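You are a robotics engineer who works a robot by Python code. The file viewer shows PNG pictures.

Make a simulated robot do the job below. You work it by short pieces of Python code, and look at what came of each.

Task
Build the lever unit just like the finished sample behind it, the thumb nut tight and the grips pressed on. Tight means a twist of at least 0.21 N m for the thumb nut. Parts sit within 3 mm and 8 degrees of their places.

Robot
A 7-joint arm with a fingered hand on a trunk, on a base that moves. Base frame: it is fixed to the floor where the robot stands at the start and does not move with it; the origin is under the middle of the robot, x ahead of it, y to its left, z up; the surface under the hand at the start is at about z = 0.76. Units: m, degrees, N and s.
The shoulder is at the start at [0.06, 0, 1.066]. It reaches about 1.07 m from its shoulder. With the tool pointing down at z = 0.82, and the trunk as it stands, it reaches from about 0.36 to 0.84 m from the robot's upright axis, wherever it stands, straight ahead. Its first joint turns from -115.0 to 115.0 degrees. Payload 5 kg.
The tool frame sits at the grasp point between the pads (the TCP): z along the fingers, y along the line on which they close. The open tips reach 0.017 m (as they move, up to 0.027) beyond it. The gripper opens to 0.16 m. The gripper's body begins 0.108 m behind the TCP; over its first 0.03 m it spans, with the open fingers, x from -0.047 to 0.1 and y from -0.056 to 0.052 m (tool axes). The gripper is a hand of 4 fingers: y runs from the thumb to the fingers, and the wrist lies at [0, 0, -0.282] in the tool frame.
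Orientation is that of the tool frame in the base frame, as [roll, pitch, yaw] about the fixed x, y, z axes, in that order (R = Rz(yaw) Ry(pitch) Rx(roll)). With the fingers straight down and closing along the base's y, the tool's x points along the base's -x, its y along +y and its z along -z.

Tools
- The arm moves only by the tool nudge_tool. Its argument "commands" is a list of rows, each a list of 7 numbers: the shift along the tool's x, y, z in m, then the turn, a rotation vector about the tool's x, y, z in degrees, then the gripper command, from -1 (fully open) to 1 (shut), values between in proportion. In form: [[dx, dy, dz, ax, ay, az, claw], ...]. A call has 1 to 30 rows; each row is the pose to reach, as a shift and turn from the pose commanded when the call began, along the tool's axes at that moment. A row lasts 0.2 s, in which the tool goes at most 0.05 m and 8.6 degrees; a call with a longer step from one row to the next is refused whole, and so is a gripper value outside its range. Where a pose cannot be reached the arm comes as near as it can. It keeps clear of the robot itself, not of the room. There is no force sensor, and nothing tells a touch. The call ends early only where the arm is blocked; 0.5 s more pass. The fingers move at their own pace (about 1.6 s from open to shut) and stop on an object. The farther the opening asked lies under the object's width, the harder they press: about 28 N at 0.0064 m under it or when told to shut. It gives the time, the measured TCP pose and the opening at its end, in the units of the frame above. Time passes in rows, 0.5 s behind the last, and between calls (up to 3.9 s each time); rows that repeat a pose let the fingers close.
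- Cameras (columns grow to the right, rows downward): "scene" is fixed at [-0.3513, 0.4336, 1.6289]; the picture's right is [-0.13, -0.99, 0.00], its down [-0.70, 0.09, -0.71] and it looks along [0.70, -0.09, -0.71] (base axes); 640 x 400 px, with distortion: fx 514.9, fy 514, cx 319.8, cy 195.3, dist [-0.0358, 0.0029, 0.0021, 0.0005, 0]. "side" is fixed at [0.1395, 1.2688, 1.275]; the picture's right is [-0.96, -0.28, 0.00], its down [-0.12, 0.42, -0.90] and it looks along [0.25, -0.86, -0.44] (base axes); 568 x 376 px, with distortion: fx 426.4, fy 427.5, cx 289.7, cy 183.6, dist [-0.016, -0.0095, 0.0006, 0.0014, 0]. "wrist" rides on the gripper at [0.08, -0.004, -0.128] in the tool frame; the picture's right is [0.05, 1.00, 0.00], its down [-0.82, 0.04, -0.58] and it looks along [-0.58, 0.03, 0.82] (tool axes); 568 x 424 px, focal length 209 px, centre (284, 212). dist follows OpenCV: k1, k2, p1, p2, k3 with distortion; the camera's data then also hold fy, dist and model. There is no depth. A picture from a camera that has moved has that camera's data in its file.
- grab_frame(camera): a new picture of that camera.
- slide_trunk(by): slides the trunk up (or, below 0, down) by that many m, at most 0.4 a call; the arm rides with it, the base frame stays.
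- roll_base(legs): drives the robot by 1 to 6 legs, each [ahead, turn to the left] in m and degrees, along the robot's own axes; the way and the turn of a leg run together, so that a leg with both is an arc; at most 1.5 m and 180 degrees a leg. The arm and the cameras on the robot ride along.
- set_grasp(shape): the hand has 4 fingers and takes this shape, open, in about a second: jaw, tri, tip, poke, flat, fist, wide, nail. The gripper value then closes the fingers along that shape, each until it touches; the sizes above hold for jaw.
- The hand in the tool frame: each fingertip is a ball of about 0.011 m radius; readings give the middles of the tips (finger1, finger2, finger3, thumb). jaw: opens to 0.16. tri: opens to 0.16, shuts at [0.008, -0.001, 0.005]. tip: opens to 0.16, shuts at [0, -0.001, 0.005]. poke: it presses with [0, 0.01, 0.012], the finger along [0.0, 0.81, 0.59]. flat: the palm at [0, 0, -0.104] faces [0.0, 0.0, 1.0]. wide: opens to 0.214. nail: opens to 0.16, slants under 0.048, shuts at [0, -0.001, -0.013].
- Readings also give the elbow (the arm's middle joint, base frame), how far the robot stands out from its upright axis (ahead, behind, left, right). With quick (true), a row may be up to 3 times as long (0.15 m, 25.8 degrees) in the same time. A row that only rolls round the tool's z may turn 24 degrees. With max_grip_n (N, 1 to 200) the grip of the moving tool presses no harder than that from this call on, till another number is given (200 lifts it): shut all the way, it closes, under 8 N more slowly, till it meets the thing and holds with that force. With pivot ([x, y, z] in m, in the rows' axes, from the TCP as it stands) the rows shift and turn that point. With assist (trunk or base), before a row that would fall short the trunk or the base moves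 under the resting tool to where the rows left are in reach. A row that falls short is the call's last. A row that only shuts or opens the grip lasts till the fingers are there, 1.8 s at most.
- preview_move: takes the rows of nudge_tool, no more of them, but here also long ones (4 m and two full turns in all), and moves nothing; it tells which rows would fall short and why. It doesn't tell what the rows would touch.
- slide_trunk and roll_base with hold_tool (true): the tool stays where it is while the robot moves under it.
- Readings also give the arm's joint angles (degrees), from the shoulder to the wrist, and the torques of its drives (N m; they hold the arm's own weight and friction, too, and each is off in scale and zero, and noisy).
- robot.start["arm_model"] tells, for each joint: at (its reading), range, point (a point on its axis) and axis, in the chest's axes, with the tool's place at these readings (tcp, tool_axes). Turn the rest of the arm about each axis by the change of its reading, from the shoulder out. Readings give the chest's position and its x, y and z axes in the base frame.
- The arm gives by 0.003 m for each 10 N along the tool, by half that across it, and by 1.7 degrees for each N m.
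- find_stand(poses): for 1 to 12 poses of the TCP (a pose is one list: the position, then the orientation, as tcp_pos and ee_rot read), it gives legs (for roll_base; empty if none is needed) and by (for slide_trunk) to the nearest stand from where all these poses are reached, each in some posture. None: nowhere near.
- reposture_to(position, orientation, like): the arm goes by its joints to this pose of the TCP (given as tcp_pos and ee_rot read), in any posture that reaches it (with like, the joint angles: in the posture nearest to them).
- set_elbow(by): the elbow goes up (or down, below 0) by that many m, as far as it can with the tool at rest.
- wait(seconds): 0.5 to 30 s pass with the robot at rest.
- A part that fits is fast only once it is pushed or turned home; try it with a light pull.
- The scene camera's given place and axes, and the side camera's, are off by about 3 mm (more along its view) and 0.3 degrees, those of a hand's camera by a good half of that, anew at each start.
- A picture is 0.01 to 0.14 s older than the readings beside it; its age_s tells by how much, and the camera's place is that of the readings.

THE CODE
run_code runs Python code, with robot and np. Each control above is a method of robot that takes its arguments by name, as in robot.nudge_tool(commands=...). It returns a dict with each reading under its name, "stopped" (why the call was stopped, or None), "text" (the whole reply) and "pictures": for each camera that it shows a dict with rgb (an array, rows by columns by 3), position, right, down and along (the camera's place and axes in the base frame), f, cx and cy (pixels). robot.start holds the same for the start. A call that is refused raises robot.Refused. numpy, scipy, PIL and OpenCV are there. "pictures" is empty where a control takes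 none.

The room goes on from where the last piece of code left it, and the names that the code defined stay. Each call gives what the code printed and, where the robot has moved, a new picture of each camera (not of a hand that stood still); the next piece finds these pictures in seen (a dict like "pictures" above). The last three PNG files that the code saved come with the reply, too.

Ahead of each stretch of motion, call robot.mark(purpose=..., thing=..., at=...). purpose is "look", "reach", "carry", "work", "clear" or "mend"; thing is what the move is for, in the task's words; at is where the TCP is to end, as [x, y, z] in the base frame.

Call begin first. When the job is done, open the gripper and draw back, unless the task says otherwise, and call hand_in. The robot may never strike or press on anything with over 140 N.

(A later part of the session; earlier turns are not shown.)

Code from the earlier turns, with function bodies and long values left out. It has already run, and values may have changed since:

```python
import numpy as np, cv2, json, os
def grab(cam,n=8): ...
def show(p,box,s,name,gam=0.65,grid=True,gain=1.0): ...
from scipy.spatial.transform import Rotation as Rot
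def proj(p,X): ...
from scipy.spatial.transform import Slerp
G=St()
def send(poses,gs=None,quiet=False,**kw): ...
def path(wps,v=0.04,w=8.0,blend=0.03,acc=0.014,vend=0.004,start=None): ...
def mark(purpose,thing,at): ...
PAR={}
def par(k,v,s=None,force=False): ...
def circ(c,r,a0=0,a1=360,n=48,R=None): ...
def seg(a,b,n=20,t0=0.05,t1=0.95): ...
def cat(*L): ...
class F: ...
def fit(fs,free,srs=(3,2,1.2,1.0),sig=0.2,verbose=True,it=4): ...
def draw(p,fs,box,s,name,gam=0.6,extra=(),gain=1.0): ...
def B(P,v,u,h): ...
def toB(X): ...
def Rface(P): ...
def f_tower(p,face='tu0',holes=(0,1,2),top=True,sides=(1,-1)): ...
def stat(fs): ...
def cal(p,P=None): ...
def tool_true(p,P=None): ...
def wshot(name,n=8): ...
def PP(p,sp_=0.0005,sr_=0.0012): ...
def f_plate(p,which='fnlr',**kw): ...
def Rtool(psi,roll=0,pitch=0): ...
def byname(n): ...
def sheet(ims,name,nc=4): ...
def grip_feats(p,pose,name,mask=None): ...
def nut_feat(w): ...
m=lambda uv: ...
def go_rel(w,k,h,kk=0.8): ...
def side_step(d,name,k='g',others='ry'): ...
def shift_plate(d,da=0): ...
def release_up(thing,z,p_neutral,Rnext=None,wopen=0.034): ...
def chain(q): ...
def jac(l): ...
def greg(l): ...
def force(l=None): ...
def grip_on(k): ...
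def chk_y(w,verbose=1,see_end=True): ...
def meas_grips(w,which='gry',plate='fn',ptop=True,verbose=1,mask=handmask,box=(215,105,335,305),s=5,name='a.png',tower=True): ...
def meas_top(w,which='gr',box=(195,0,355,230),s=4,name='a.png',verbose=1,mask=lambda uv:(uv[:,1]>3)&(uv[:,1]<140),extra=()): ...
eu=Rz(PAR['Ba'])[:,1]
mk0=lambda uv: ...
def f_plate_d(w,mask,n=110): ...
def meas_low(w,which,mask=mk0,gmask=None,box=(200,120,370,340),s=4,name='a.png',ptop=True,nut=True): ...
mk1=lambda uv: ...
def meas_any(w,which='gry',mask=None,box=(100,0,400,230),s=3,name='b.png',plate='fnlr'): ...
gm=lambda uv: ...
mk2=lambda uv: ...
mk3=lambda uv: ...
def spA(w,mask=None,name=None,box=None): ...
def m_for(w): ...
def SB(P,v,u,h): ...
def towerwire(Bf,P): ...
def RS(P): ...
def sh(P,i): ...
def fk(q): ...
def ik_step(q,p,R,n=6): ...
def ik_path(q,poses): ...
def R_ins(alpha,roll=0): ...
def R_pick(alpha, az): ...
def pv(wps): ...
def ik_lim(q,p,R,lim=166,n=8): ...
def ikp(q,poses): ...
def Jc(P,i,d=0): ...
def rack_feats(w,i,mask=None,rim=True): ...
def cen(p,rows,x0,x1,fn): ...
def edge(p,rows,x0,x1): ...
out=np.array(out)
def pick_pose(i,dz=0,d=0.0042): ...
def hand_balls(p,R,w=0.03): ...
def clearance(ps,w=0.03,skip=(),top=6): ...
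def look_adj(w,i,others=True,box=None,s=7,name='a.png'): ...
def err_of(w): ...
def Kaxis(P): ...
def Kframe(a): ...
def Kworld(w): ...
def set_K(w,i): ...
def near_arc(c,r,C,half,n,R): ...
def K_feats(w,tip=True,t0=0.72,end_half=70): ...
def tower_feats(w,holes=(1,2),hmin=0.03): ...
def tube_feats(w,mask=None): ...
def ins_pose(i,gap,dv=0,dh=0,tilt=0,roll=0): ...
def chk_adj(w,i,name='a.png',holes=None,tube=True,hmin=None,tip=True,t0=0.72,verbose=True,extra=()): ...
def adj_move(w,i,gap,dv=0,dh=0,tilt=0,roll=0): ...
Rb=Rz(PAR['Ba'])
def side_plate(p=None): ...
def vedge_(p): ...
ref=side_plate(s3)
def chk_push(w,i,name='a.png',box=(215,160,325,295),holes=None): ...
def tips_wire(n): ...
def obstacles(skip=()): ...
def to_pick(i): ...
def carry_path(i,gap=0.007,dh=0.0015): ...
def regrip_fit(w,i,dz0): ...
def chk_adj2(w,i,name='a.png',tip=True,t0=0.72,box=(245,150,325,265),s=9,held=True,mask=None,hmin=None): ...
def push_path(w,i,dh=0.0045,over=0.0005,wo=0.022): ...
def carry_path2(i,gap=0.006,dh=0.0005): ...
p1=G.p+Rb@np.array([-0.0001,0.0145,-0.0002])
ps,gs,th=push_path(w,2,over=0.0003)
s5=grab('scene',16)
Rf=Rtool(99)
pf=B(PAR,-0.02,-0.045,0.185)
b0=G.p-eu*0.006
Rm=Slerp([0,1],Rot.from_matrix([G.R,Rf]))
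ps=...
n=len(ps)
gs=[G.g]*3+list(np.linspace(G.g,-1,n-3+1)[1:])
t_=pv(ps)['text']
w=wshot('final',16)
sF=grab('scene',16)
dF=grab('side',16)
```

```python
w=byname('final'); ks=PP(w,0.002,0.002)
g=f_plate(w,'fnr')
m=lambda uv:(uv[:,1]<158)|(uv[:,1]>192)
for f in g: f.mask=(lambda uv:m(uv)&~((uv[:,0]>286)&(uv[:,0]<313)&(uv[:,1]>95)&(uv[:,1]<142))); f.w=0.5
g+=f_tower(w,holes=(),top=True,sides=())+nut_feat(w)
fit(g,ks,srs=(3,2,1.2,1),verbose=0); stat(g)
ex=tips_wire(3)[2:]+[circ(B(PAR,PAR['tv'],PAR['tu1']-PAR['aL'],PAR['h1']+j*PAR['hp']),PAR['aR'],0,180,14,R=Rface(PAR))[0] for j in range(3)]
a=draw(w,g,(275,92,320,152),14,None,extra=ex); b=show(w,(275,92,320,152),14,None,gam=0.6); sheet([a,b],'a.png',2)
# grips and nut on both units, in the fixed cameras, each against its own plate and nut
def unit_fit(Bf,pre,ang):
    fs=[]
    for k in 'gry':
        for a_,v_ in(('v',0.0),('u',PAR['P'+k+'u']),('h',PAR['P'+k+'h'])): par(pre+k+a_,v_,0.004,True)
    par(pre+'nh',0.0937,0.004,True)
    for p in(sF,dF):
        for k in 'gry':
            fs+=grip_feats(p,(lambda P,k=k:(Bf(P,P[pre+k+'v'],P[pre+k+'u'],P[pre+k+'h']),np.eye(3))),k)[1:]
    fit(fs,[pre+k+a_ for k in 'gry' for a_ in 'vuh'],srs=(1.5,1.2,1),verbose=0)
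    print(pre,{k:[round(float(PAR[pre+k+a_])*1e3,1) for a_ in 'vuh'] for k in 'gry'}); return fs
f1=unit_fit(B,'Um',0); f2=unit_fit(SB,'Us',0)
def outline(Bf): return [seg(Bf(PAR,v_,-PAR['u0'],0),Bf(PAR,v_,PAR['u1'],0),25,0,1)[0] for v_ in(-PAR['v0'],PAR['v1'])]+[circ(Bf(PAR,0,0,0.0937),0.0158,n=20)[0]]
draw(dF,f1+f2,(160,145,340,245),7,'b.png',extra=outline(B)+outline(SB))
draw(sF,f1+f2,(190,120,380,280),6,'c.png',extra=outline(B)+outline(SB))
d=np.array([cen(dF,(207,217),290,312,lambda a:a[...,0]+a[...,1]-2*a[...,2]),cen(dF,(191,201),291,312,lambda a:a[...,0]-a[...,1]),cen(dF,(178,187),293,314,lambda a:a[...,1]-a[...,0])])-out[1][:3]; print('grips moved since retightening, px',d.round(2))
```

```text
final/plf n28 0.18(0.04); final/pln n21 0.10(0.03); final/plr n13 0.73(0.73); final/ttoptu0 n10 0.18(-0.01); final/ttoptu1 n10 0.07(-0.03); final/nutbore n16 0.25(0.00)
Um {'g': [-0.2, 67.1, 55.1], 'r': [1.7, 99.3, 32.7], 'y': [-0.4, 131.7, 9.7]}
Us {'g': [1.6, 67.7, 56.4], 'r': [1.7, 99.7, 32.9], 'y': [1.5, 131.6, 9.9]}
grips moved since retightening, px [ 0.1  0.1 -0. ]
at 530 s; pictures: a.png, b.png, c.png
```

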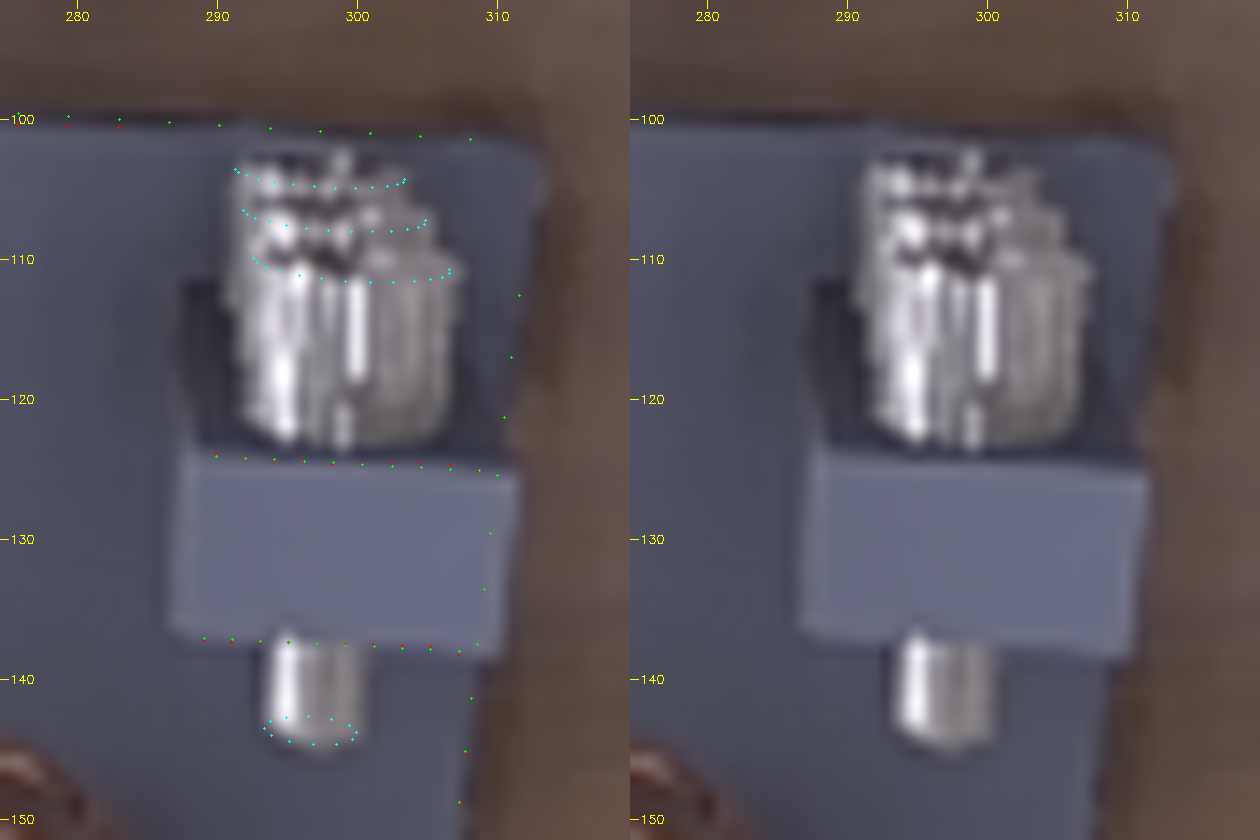

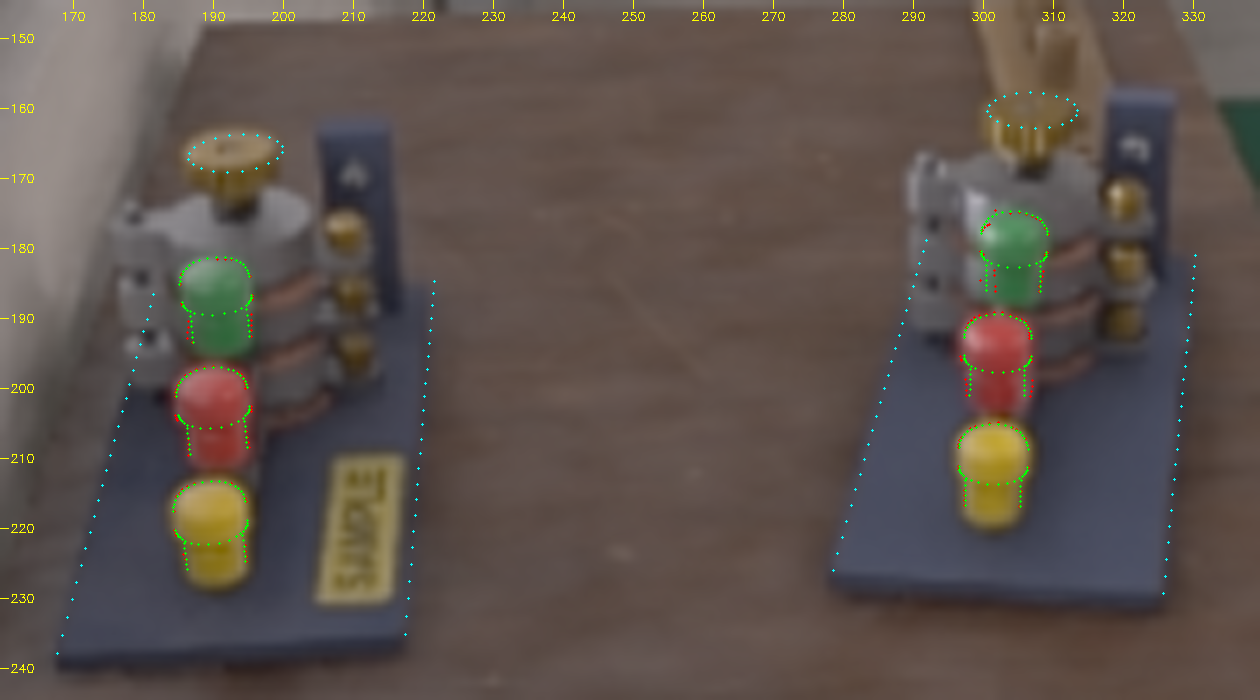

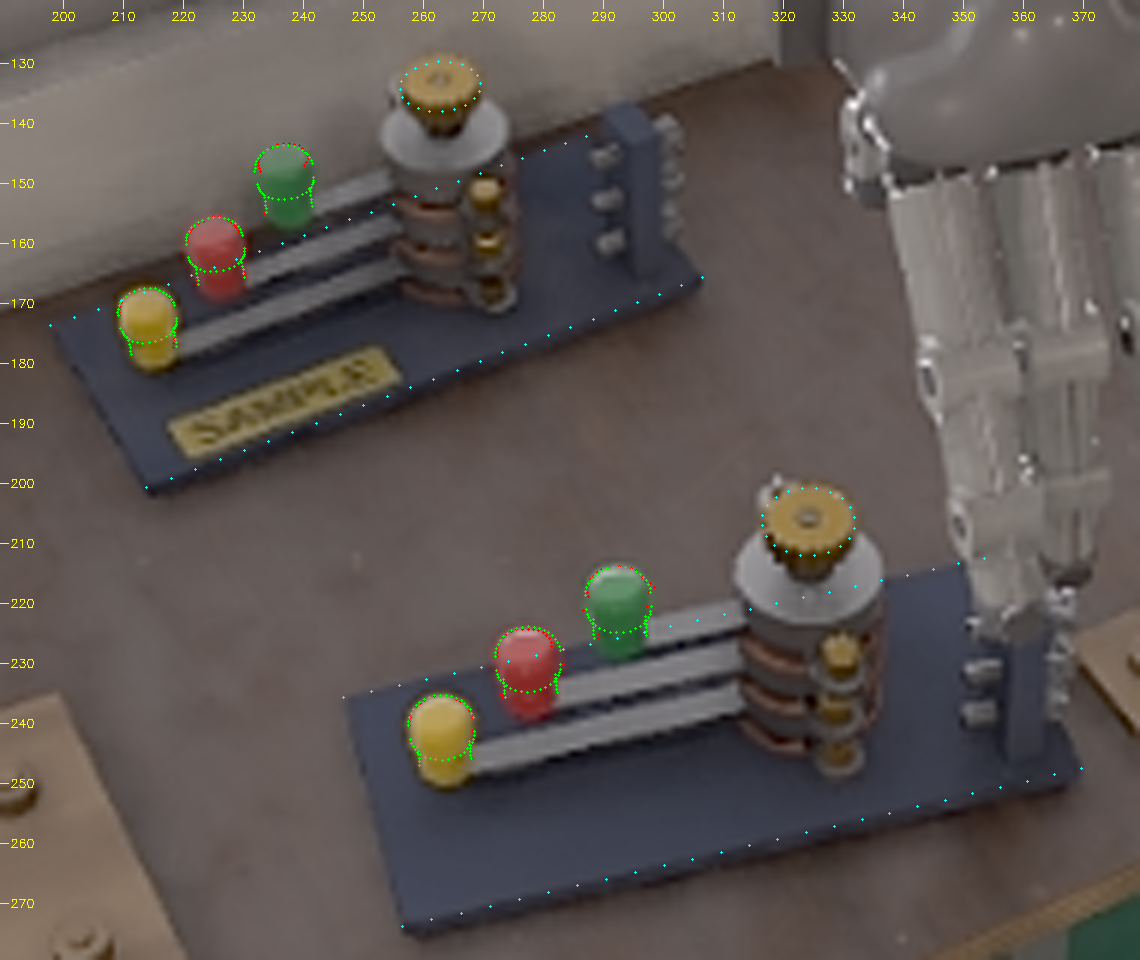

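```python
def rel_grip(w,k,rows):
    # neck foot, head and lever arm, each with its own sideways offset, in one picture
    u,h=PAR['P'+k+'u'],PAR['P'+k+'h']; res={}
    q=cal(w); 
    for nm in('nk','hd','ar'): par('rg'+nm,V0[w['name']][k],0.003,True)
    par('rgu',u,0.001,True); par('rgu2',u,0.001,True)
    fN=grip_feats(w,lambda P:(B(P,P['rgnk'],P['rgu'],h),np.eye(3)),'n')[:1]
    fH=grip_feats(w,lambda P:(B(P,P['rghd'],P['rgu2'],h),np.eye(3)),'h',mask=lambda uv:np.abs(uv[:,1]-197)>7)[2:]
    def arms(P,C): return cat(*[seg(B(P,P['rgar']*rows[0]/u+s*P['arm_w'],rows[0],h),B(P,P['rgar']*rows[1]/u+s*P['arm_w'],rows[1],h),8) for s in(1,-1)])
    fA=[F(w,arms,name='arm')]
    fit(fN+fH+fA,['rgnk','rghd','rgar','rgu','rgu2'],srs=(1.5,1.2,1),verbose=0)
    print(w['name'],k,'neck-arm %.2f head-neck %.2f  du %.2f'%((PAR['rgnk']-PAR['rgar'])*1e3,(PAR['rghd']-PAR['rgnk'])*1e3,(PAR['rgu2']-PAR['rgu'])*1e3),[len(f.res(PAR)) for f in fN+fH+fA])
    uv=proj(q,[B(PAR,PAR['rgnk'],u,h+0.01)])[0].astype(int)
    return draw(w,fN+fH+fA,(uv[0]-24,uv[1]-24,uv[0]+24,uv[1]+44),5,None)
V0={'lev y0':{'y':0.00266},'lev y1':{'y':0.0012},'lev y2':{'y':0.0008},'lev y3':{'y':-0.0071},'lev y4':{'y':-0.00336},'lev y5':{'y':-0.0007}}
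ims=[rel_grip(byname(n),'y',(0.084,0.100)) for n in V0]
sheet(ims,'a.png',6)
```

```text
lev y0 y neck-arm 0.15 head-neck 0.05  du -0.27 [14, 18, 13]
lev y1 y neck-arm -0.14 head-neck -0.07  du -0.19 [14, 18, 14]
lev y2 y neck-arm 0.06 head-neck 0.03  du -0.23 [14, 17, 12]
lev y3 y neck-arm -0.24 head-neck -0.02  du -0.20 [14, 16, 13]
lev y4 y neck-arm -0.13 head-neck 0.02  du -0.12 [14, 17, 15]
lev y5 y neck-arm 0.19 head-neck 0.05  du -0.05 [14, 18, 13]
at 530 s; pictures: a.png
```

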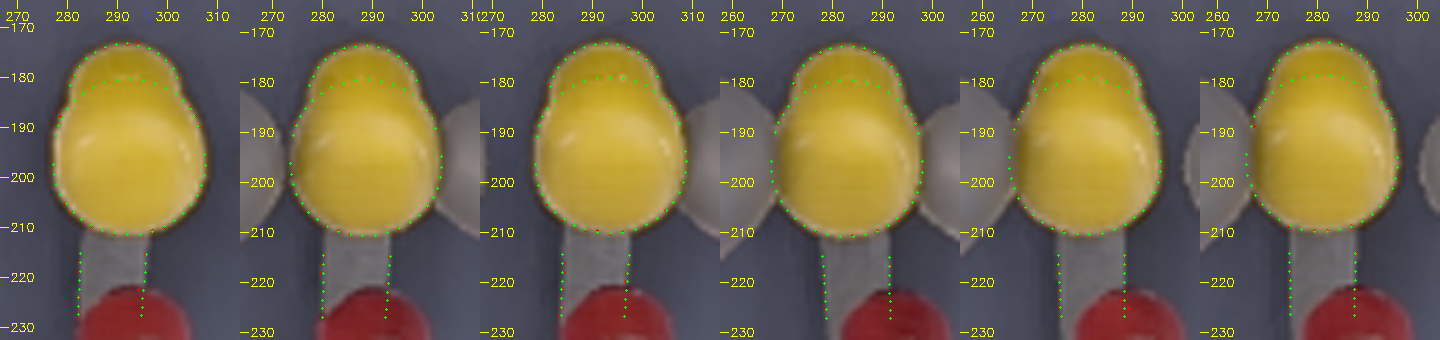

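Request:
hand_in()

```text
Handed in.
```

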